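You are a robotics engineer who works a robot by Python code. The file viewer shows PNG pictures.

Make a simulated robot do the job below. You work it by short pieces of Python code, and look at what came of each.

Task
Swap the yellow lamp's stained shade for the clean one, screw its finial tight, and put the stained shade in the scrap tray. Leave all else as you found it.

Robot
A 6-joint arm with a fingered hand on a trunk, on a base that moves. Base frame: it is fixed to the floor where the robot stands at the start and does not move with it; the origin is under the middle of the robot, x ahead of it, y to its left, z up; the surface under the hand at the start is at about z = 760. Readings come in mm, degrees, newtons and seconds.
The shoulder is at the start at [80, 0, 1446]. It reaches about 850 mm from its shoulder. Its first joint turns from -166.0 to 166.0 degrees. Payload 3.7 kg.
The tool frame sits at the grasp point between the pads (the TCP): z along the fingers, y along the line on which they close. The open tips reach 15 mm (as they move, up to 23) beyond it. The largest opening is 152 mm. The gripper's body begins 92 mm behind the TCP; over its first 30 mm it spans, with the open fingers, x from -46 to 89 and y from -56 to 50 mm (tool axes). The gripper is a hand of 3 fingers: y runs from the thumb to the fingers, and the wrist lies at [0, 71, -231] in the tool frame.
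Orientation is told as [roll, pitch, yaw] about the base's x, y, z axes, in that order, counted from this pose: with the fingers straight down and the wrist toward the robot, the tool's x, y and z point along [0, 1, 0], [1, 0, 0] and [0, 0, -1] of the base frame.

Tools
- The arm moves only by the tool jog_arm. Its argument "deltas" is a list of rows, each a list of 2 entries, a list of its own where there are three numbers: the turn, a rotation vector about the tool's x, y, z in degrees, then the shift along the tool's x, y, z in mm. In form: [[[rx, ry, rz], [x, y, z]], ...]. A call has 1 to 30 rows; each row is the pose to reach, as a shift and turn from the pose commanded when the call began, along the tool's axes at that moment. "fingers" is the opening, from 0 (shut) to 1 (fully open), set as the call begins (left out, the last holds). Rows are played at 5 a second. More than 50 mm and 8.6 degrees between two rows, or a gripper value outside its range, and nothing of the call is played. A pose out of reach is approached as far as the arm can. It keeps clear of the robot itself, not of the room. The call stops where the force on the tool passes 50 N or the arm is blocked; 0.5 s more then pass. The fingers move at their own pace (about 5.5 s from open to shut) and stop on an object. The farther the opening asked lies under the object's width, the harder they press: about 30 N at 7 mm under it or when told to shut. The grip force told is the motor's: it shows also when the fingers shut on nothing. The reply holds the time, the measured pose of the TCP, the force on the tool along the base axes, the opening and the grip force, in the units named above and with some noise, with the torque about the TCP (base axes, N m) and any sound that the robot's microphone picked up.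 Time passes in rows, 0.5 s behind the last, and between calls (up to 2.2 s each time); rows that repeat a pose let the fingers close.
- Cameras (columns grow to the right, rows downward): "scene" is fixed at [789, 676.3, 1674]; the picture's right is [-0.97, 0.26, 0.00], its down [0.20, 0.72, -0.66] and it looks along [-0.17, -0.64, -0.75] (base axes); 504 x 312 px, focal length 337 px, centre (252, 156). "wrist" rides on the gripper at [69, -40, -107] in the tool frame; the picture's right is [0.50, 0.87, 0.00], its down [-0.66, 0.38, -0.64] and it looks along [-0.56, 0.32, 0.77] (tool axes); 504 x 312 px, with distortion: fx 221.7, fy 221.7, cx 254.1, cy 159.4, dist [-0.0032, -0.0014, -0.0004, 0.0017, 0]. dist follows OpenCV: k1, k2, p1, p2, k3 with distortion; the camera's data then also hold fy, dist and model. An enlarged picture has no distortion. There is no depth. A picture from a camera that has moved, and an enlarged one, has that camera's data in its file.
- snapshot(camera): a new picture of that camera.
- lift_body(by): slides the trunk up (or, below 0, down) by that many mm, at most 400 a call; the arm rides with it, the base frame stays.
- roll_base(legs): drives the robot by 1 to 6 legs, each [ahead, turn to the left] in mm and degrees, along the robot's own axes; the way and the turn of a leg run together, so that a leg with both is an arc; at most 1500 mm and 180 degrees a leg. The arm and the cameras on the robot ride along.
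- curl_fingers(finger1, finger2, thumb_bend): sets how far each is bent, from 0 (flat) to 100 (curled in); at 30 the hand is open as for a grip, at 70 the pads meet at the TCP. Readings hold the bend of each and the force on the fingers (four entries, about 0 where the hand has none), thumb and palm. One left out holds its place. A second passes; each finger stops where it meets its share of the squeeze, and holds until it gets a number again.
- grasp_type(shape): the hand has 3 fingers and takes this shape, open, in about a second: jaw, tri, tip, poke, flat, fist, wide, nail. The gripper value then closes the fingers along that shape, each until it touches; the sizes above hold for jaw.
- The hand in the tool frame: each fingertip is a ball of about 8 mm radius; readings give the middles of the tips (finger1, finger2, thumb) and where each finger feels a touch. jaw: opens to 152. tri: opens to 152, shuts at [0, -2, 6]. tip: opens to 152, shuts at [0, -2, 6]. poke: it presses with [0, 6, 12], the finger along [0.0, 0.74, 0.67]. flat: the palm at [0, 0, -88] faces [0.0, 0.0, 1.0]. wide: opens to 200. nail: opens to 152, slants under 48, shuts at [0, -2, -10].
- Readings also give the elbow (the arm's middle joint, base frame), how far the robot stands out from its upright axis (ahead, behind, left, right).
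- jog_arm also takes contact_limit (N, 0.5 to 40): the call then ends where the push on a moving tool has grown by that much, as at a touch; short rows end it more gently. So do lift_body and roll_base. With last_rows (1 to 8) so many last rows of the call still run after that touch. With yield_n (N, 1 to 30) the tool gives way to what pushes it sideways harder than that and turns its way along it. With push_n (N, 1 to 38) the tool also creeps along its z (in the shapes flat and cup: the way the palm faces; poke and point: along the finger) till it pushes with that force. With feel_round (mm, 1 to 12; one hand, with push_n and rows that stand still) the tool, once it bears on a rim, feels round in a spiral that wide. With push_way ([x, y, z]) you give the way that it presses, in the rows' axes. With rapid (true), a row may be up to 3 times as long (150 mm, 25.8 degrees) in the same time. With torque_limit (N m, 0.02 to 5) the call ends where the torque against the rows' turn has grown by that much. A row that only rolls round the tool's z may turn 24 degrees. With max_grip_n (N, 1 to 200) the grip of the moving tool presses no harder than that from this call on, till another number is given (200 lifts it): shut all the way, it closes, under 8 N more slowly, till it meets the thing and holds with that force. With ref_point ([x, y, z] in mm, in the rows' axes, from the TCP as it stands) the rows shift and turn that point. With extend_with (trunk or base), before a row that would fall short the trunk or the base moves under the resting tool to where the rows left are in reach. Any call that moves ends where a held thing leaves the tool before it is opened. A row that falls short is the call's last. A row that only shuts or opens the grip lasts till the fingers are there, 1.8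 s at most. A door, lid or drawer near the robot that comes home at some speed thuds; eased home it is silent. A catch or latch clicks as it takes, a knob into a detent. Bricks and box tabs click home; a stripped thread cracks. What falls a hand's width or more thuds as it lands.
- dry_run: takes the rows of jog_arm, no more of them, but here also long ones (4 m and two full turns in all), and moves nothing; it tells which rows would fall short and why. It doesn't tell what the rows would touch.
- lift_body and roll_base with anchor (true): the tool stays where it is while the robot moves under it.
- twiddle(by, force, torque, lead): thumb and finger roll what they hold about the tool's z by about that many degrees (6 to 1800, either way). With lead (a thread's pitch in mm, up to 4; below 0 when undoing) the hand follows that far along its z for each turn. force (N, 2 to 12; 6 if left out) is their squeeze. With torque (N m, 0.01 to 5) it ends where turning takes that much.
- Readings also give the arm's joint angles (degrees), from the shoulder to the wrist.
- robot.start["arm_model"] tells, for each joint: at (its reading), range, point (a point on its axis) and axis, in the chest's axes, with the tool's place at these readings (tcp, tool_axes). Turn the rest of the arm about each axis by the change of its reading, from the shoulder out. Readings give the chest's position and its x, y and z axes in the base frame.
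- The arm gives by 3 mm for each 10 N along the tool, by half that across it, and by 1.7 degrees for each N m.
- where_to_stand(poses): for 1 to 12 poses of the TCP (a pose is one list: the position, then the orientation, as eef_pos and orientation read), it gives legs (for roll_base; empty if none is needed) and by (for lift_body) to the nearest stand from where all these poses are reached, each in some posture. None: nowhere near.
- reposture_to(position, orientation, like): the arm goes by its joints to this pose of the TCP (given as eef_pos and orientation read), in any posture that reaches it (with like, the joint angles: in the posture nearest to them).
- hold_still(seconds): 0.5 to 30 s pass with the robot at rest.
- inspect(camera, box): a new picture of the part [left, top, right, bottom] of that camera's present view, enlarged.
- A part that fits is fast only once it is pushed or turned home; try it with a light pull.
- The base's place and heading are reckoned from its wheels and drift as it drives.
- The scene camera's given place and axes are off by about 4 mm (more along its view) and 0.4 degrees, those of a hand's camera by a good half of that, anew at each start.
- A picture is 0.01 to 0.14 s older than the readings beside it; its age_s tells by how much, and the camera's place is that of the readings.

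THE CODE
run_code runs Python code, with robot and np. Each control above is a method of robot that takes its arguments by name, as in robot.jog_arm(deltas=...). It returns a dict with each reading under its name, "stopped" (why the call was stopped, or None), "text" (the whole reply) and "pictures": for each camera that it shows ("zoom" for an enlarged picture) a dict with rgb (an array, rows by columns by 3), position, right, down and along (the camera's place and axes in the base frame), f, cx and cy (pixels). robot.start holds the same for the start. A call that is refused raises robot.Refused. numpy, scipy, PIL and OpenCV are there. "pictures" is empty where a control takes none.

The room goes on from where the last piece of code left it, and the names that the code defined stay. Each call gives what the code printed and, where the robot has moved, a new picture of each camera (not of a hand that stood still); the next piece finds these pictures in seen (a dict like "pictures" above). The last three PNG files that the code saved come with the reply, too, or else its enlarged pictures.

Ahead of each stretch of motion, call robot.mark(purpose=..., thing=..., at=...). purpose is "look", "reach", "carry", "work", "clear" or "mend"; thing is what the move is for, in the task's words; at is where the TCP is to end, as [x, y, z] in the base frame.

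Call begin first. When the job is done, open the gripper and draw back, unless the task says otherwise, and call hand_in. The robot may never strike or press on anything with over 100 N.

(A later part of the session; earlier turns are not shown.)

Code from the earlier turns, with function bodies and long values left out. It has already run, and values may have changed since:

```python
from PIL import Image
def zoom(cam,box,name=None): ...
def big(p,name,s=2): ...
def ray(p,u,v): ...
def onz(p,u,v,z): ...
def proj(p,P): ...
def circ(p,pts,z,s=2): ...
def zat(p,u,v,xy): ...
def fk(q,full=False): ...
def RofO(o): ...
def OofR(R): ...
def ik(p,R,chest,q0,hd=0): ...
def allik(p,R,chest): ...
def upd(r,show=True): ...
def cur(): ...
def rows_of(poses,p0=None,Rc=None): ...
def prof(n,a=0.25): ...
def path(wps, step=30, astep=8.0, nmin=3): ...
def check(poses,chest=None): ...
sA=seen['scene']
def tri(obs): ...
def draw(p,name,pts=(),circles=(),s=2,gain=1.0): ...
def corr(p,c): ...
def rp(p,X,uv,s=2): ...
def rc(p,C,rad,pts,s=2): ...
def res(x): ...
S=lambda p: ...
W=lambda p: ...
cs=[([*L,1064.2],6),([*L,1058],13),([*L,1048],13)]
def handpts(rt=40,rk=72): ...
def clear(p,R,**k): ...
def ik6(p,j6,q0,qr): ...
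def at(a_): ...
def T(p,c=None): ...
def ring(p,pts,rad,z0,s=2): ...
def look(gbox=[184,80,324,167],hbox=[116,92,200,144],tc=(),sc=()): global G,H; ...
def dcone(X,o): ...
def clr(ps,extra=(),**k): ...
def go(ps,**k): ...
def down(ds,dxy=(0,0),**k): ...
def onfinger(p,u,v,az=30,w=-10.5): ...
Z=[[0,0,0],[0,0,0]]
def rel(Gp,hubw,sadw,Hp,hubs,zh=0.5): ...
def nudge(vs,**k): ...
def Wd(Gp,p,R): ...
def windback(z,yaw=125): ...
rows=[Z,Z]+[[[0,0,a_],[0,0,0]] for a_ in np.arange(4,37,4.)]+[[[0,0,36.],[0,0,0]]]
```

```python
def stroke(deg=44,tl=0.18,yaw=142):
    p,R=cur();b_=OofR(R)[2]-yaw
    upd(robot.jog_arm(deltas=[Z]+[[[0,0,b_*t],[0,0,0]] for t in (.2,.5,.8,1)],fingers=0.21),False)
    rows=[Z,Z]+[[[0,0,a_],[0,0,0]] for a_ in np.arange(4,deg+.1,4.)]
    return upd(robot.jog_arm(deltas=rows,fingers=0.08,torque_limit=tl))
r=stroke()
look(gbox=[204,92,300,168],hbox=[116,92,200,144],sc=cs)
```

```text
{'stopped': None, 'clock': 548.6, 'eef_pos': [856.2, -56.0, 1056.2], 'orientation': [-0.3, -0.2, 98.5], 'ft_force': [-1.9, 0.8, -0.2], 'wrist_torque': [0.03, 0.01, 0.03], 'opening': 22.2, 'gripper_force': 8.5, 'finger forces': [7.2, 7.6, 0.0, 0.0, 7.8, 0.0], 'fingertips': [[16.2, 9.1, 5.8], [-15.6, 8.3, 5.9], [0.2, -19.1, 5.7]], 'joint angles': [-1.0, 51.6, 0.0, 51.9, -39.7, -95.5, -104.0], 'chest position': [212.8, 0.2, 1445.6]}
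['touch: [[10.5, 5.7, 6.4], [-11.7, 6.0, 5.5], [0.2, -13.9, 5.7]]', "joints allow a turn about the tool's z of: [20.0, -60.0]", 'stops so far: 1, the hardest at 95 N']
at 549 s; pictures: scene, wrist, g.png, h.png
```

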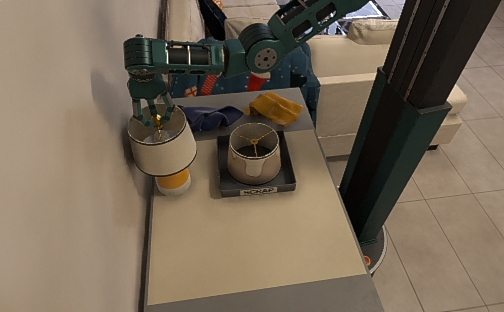

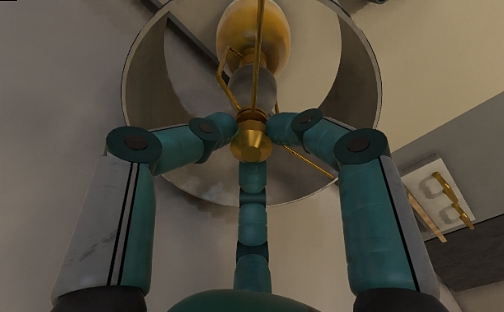

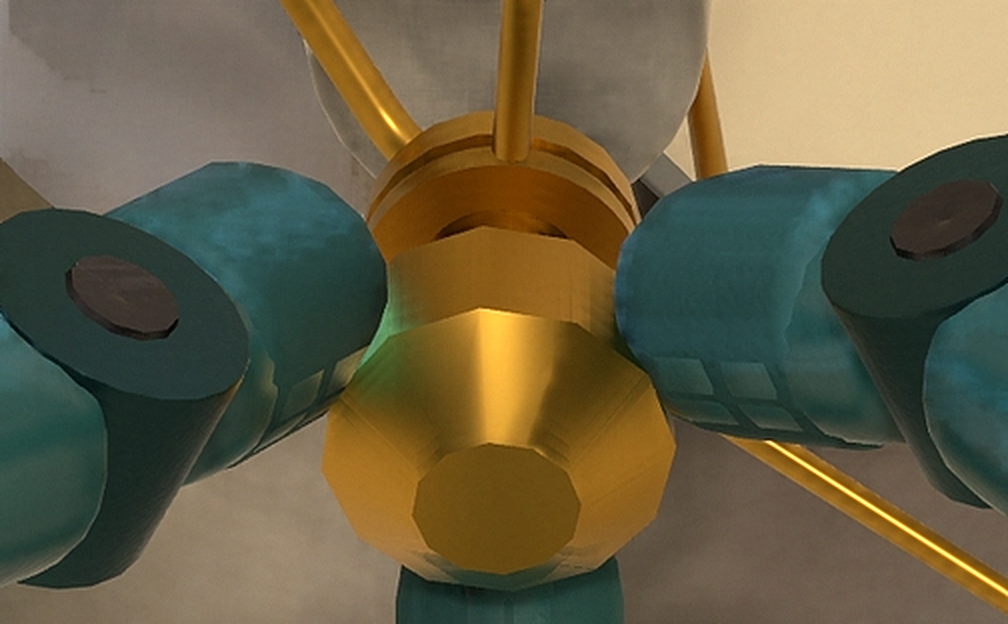

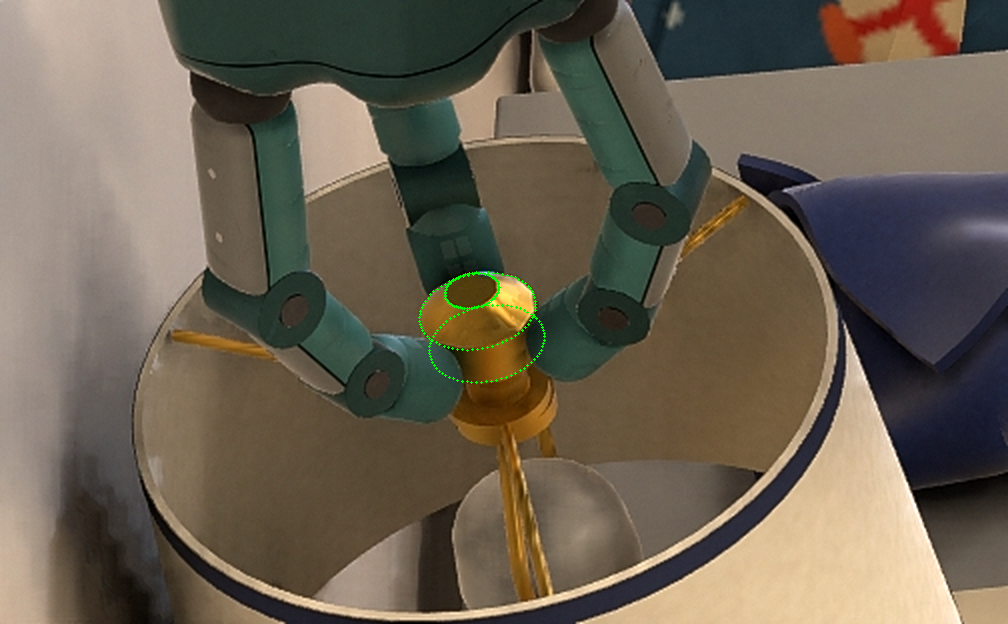

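```python
def stroke(deg=44,tl=0.18,yaw=142,shift=(0,0,0),st=4.):
    p,R=cur();b_=OofR(R)[2]-yaw;s_=R.T@np.array(shift,float)
    upd(robot.jog_arm(deltas=[Z]+[[[0,0,b_*t],list(s_*t)] for t in (.2,.5,.8,1)],fingers=0.21),False)
    rows=[Z,Z]+[[[0,0,a_],[0,0,0]] for a_ in np.arange(st,deg+.1,st)]
    return upd(robot.jog_arm(deltas=rows,fingers=0.08,torque_limit=tl))
r=stroke(deg=36,shift=(-0.6,0,0.8),st=3.)
look(gbox=[204,92,300,168],hbox=[116,92,200,144],sc=cs)
```

```text
{'stopped': None, 'clock': 554.6, 'eef_pos': [854.3, -55.9, 1058.3], 'orientation': [-0.3, -0.2, 105.8], 'ft_force': [-1.2, -1.1, 0.0], 'wrist_torque': [-0.01, 0.0, 0.08], 'opening': 21.8, 'gripper_force': 11.5, 'finger forces': [10.5, 10.2, 0.0, 0.0, 11.4, 0.0], 'fingertips': [[15.7, 8.7, 5.4], [-16.4, 9.0, 6.0], [0.0, -18.7, 5.9]], 'joint angles': [-0.8, 49.5, 0.0, 56.6, -38.3, -92.9, -111.3], 'chest position': [212.5, 0.3, 1445.7]}
['touch: [[11.1, 5.6, 5.3], [-11.3, 6.3, 6.0], [0.1, -13.5, 6.2]]', "joints allow a turn about the tool's z of: [30.0, -60.0]", 'stops so far: 1, the hardest at 95 N']
at 555 s; pictures: scene, wrist, g.png, h.png
```

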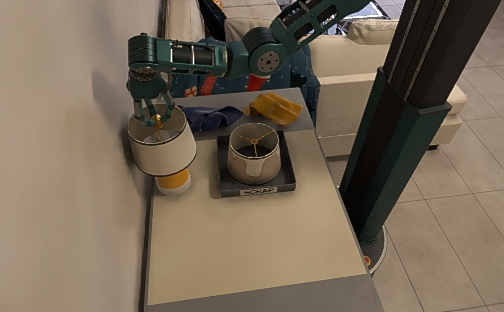

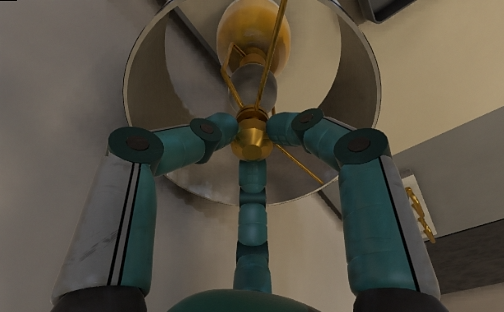

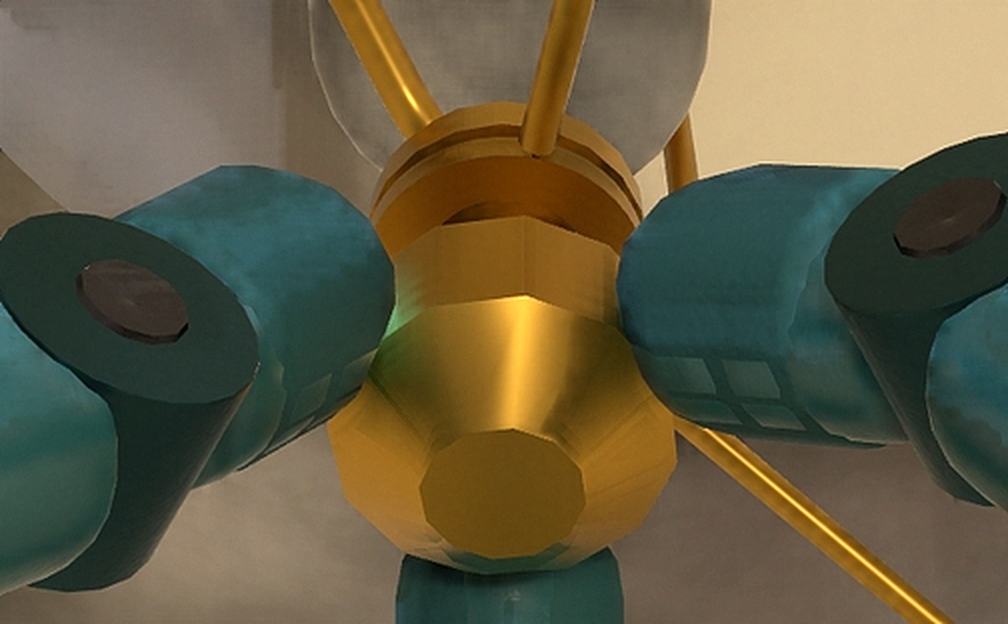

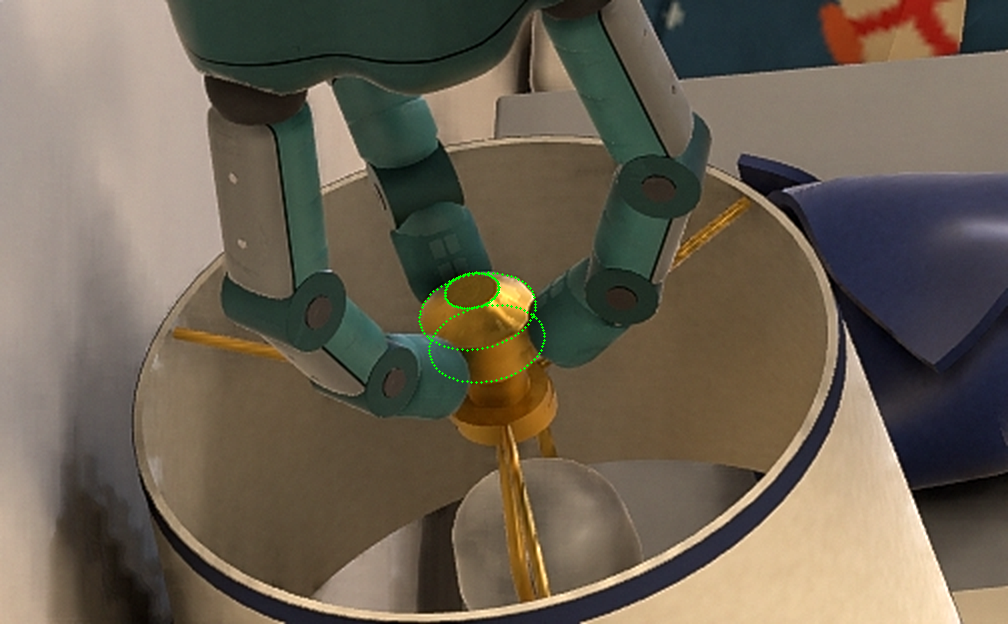

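```python
rows=[[[0,0,a_],[0,0,0]] for a_ in np.arange(2,20.1,2.)]
r=upd(robot.jog_arm(deltas=rows,torque_limit=0.13))
look(gbox=[204,92,300,168],hbox=[116,92,200,144],sc=cs)
```

```text
{'stopped': None, 'clock': 556.9, 'eef_pos': [854.2, -55.8, 1058.3], 'orientation': [-0.3, -0.2, 85.9], 'ft_force': [1.6, -0.8, -0.4], 'wrist_torque': [-0.01, -0.04, 0.1], 'opening': 21.9, 'gripper_force': 12.2, 'finger forces': [10.0, 10.9, 0.1, 0.0, 11.6, 0.0], 'fingertips': [[15.7, 8.7, 5.4], [-16.4, 9.0, 6.0], [0.0, -18.7, 5.9]], 'joint angles': [-1.1, 56.1, 0.0, 42.5, -40.5, -99.8, -91.3], 'chest position': [212.4, -0.1, 1445.7]}
['touch: [[10.8, 6.1, 6.1], [-11.0, 5.6, 6.0], [0.0, -12.3, 6.1]]', "joints allow a turn about the tool's z of: [10.0, -80.0]", 'stops so far: 1, the hardest at 95 N']
at 557 s; pictures: scene, wrist, g.png, h.png
```

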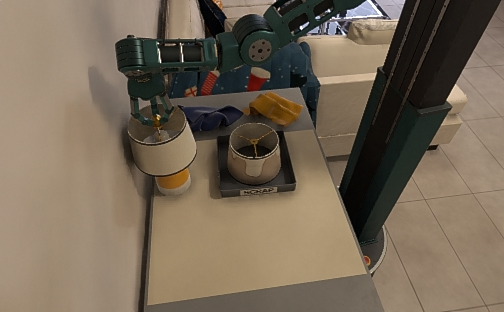

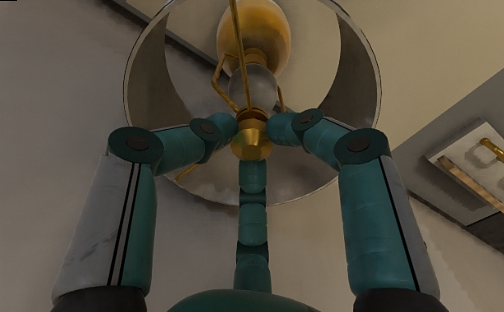

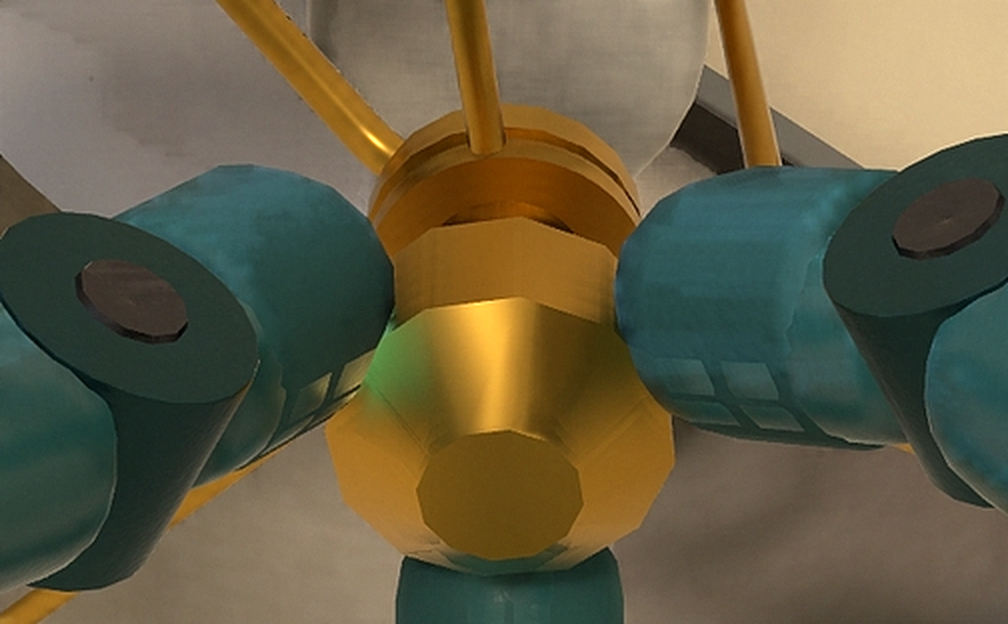

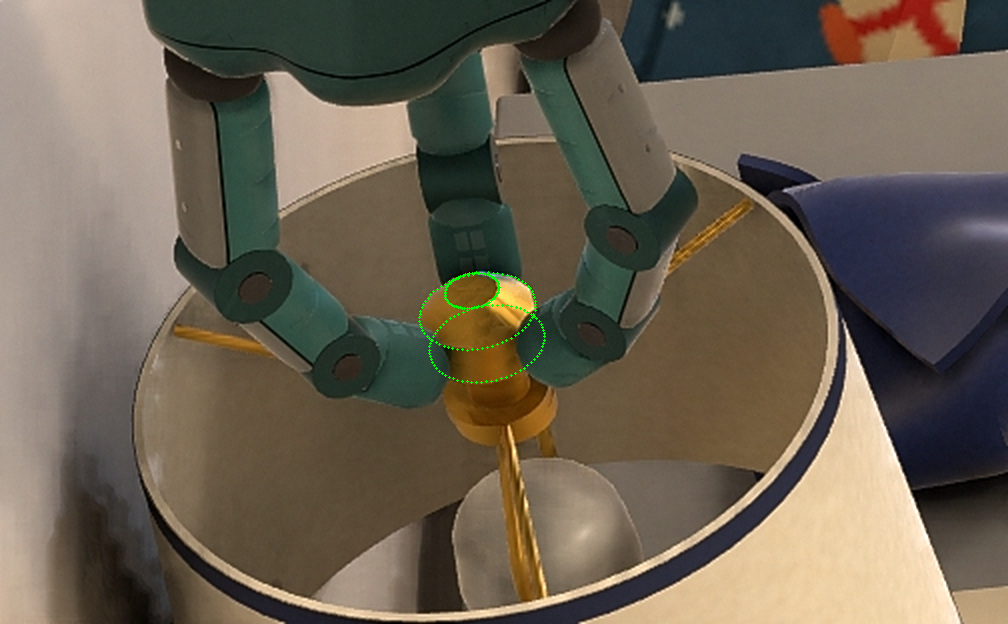

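```python
r=stroke(deg=30,tl=0.2,yaw=138,shift=(0.3,-0.4,-0.5),st=2.5)
look(gbox=[204,92,300,168],hbox=[116,92,200,144],sc=cs)
```

```text
{'stopped': 'stopped in row 14: the torque grew by the amount asked; the commanded pose is now the measured one', 'clock': 564.6, 'eef_pos': [855.1, -56.2, 1056.7], 'orientation': [-0.5, -0.2, 110.9], 'ft_force': [0.8, 0.4, -0.9], 'wrist_torque': [0.0, -0.02, 0.16], 'opening': 21.0, 'gripper_force': 11.9, 'finger forces': [11.4, 11.6, 0.0, 0.1, 11.4, 0.0], 'fingertips': [[14.6, 9.4, 6.0], [-15.4, 8.4, 6.2], [0.6, -19.4, 6.8]], 'joint angles': [-0.6, 48.0, 0.0, 59.4, -36.9, -90.8, -116.1], 'chest position': [210.3, 1.6, 1445.7]}
['touch: [[10.5, 7.0, 6.3], [-12.3, 6.0, 6.4], [0.0, -12.9, 5.9]]', "joints allow a turn about the tool's z of: [40.0, -50.0]", 'stops so far: 1, the hardest at 95 N', 'stopped in row 14: the torque grew by the amount asked; the commanded pose is now the measured one']
at 565 s; pictures: scene, wrist, g.png, h.png
```

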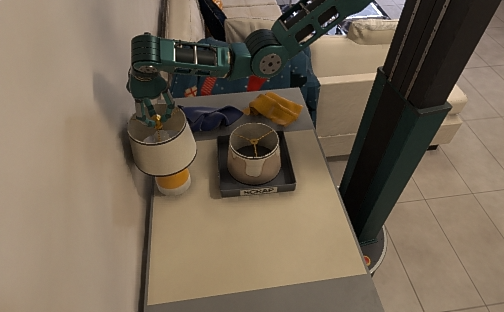

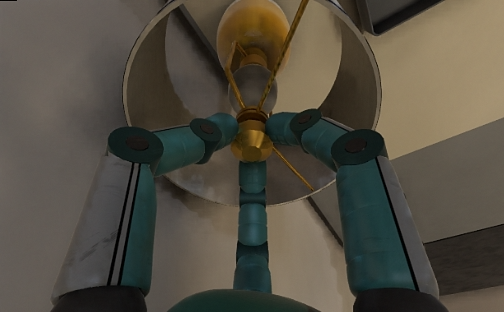

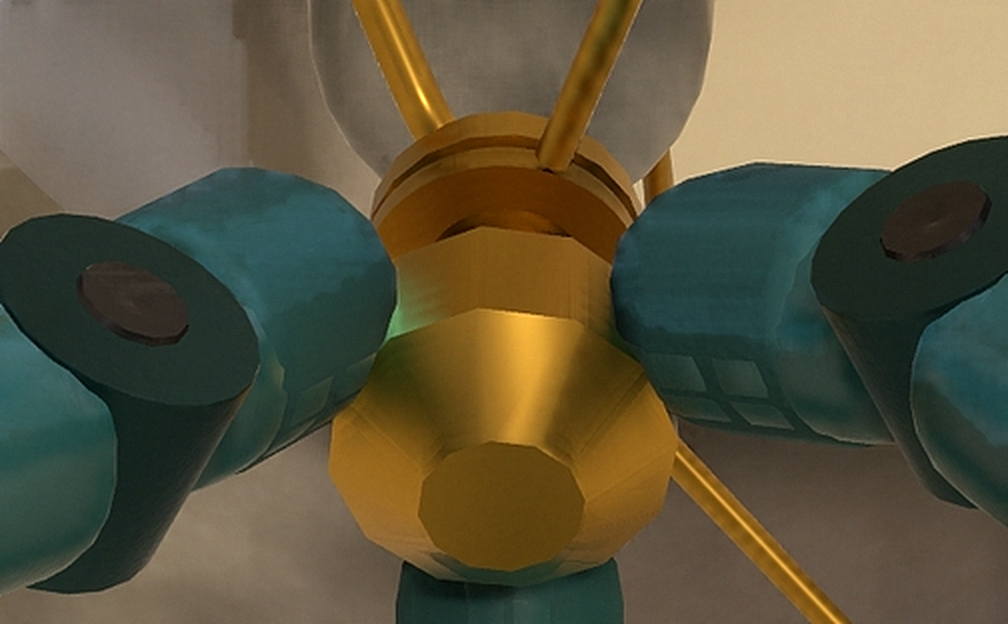

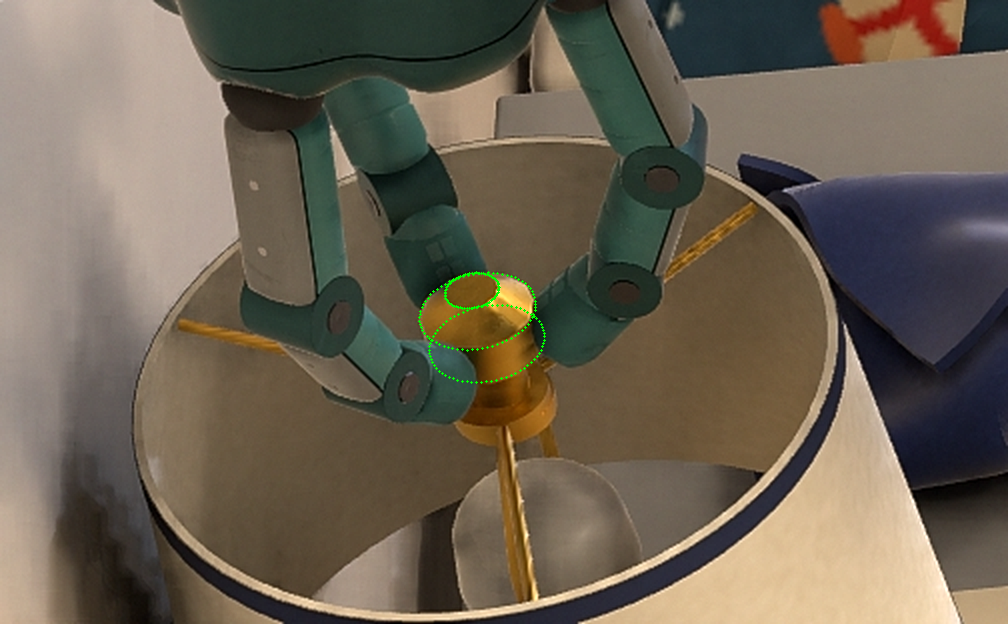

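```python
p,R=cur()
robot.mark(purpose='clear',thing='finial',at=[690,0,1110])
ps=[(p,R)]*3+path([[p[0],p[1],1082,112],[800,-40,1115,124],[690,0,1110,143]],step=28,astep=6)
print(clr(ps[6:],rt=40,rk=70))
r=go(ps,fingers=0.7)
f1=zoom('scene',[116,98,200,150]);draw(S(f1),'f1.png',gain=1.4)
f2=zoom('scene',[105,85,325,222]);draw(S(f2),'f2.png',gain=1.4)
f3=robot.snapshot(camera='scene')['pictures']['scene']
Image.fromarray(np.hstack([sA['rgb'][60:312,100:400],f3['rgb'][60:312,100:400]])).resize((1200,504),Image.LANCZOS).save('f3.png')
```

```text
{'lampshade': 50, 'lampbody': 48, 'stained': 201, 'wall': 70}
{'stopped': None, 'clock': 569.4, 'eef_pos': [691.5, 1.5, 1113.0], 'orientation': [0.2, 0.3, 142.7], 'ft_force': [0.3, -0.4, -0.2], 'wrist_torque': [0.02, -0.03, -0.03], 'opening': 105.4, 'gripper_force': 0.1, 'finger forces': [0.0, 0.0, 0.1, 0.0, 0.1, 0.0], 'fingertips': [[53.8, 30.3, 6.8], [-53.0, 30.4, 5.7], [0.3, -61.4, 6.0]], 'joint angles': [-7.2, 23.5, 0.0, 122.1, -29.4, -111.7, -154.8], 'chest position': [210.6, 1.6, 1445.7]}
["joints allow a turn about the tool's z of: [10.0, -20.0]", 'stops so far: 1, the hardest at 95 N']
at 569 s; pictures: scene, wrist, f1.png, f2.png, f3.png
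```

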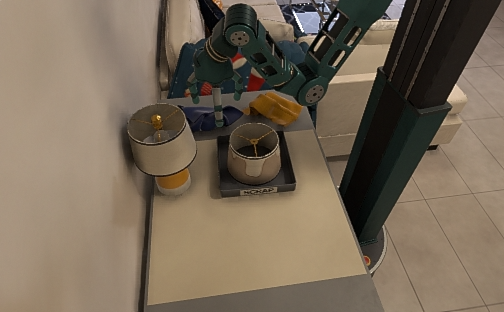

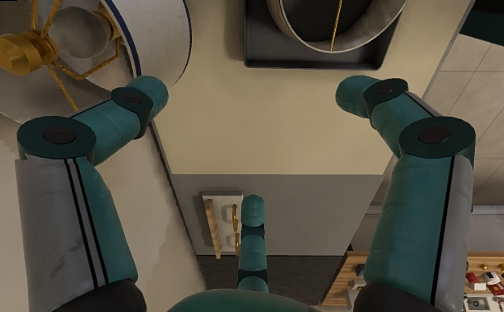

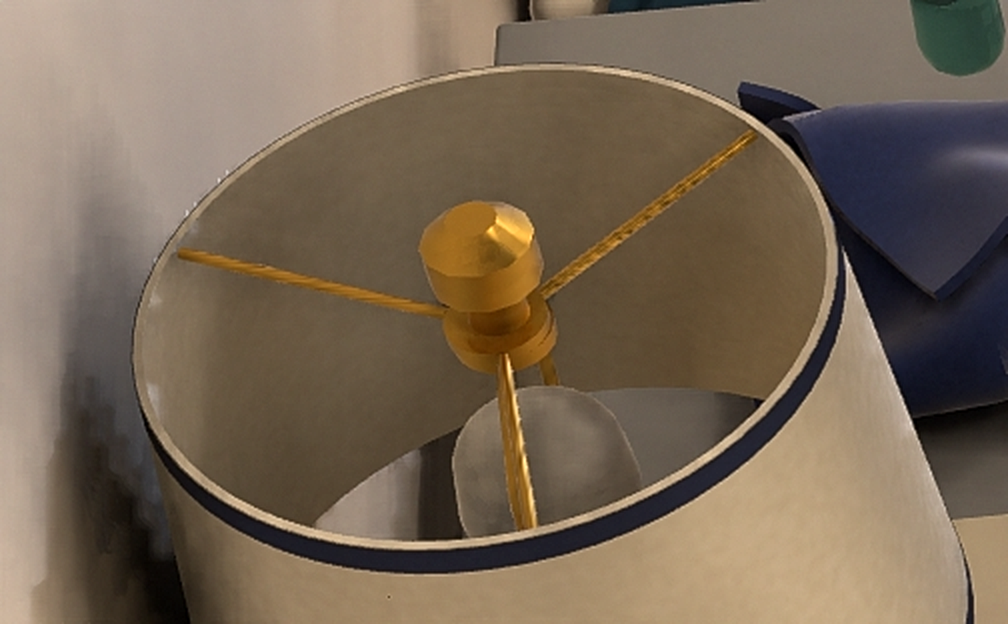

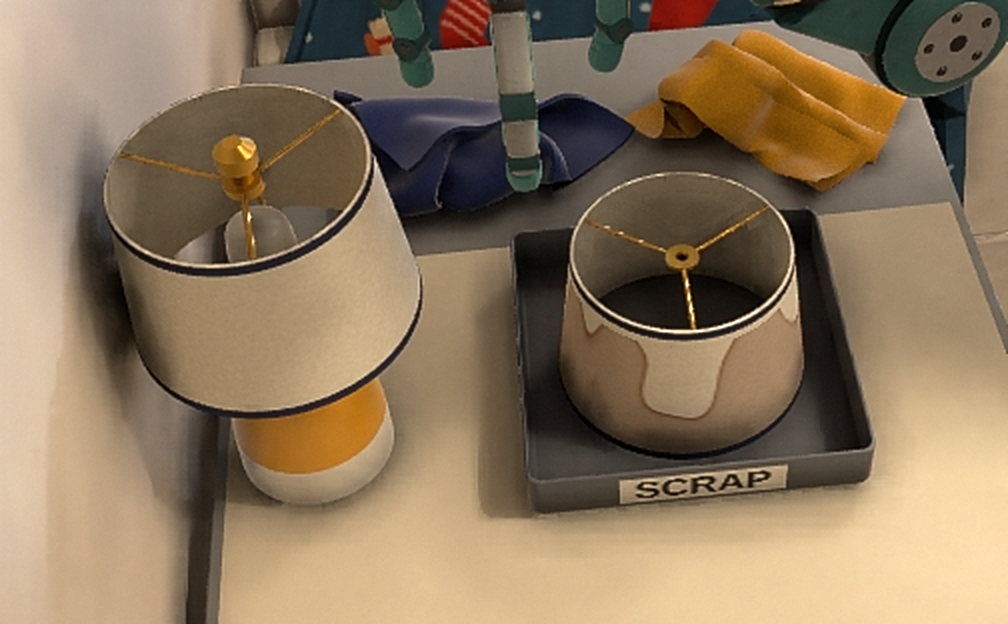

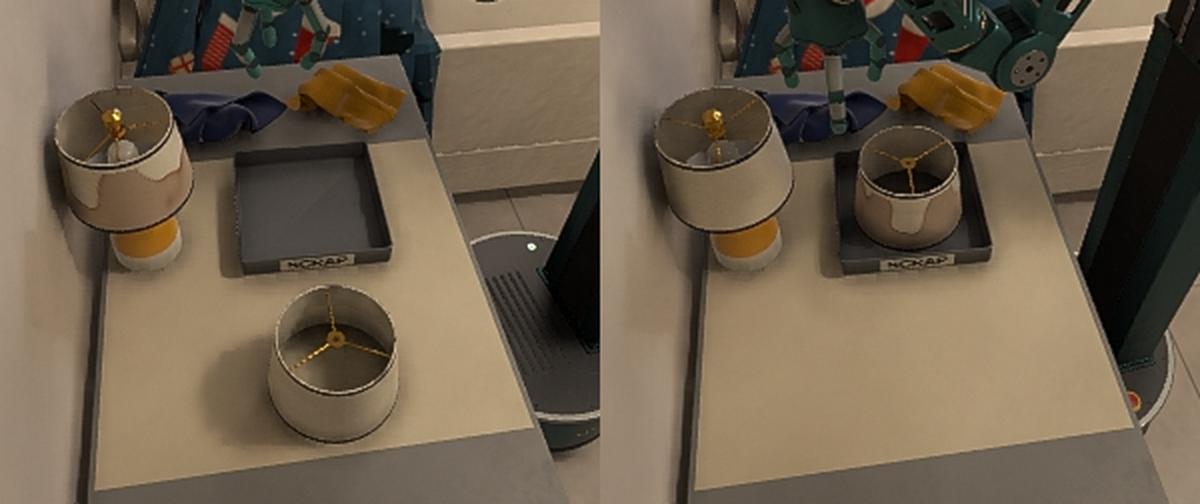

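Request:
hand_in()

```text
Handed in.
```

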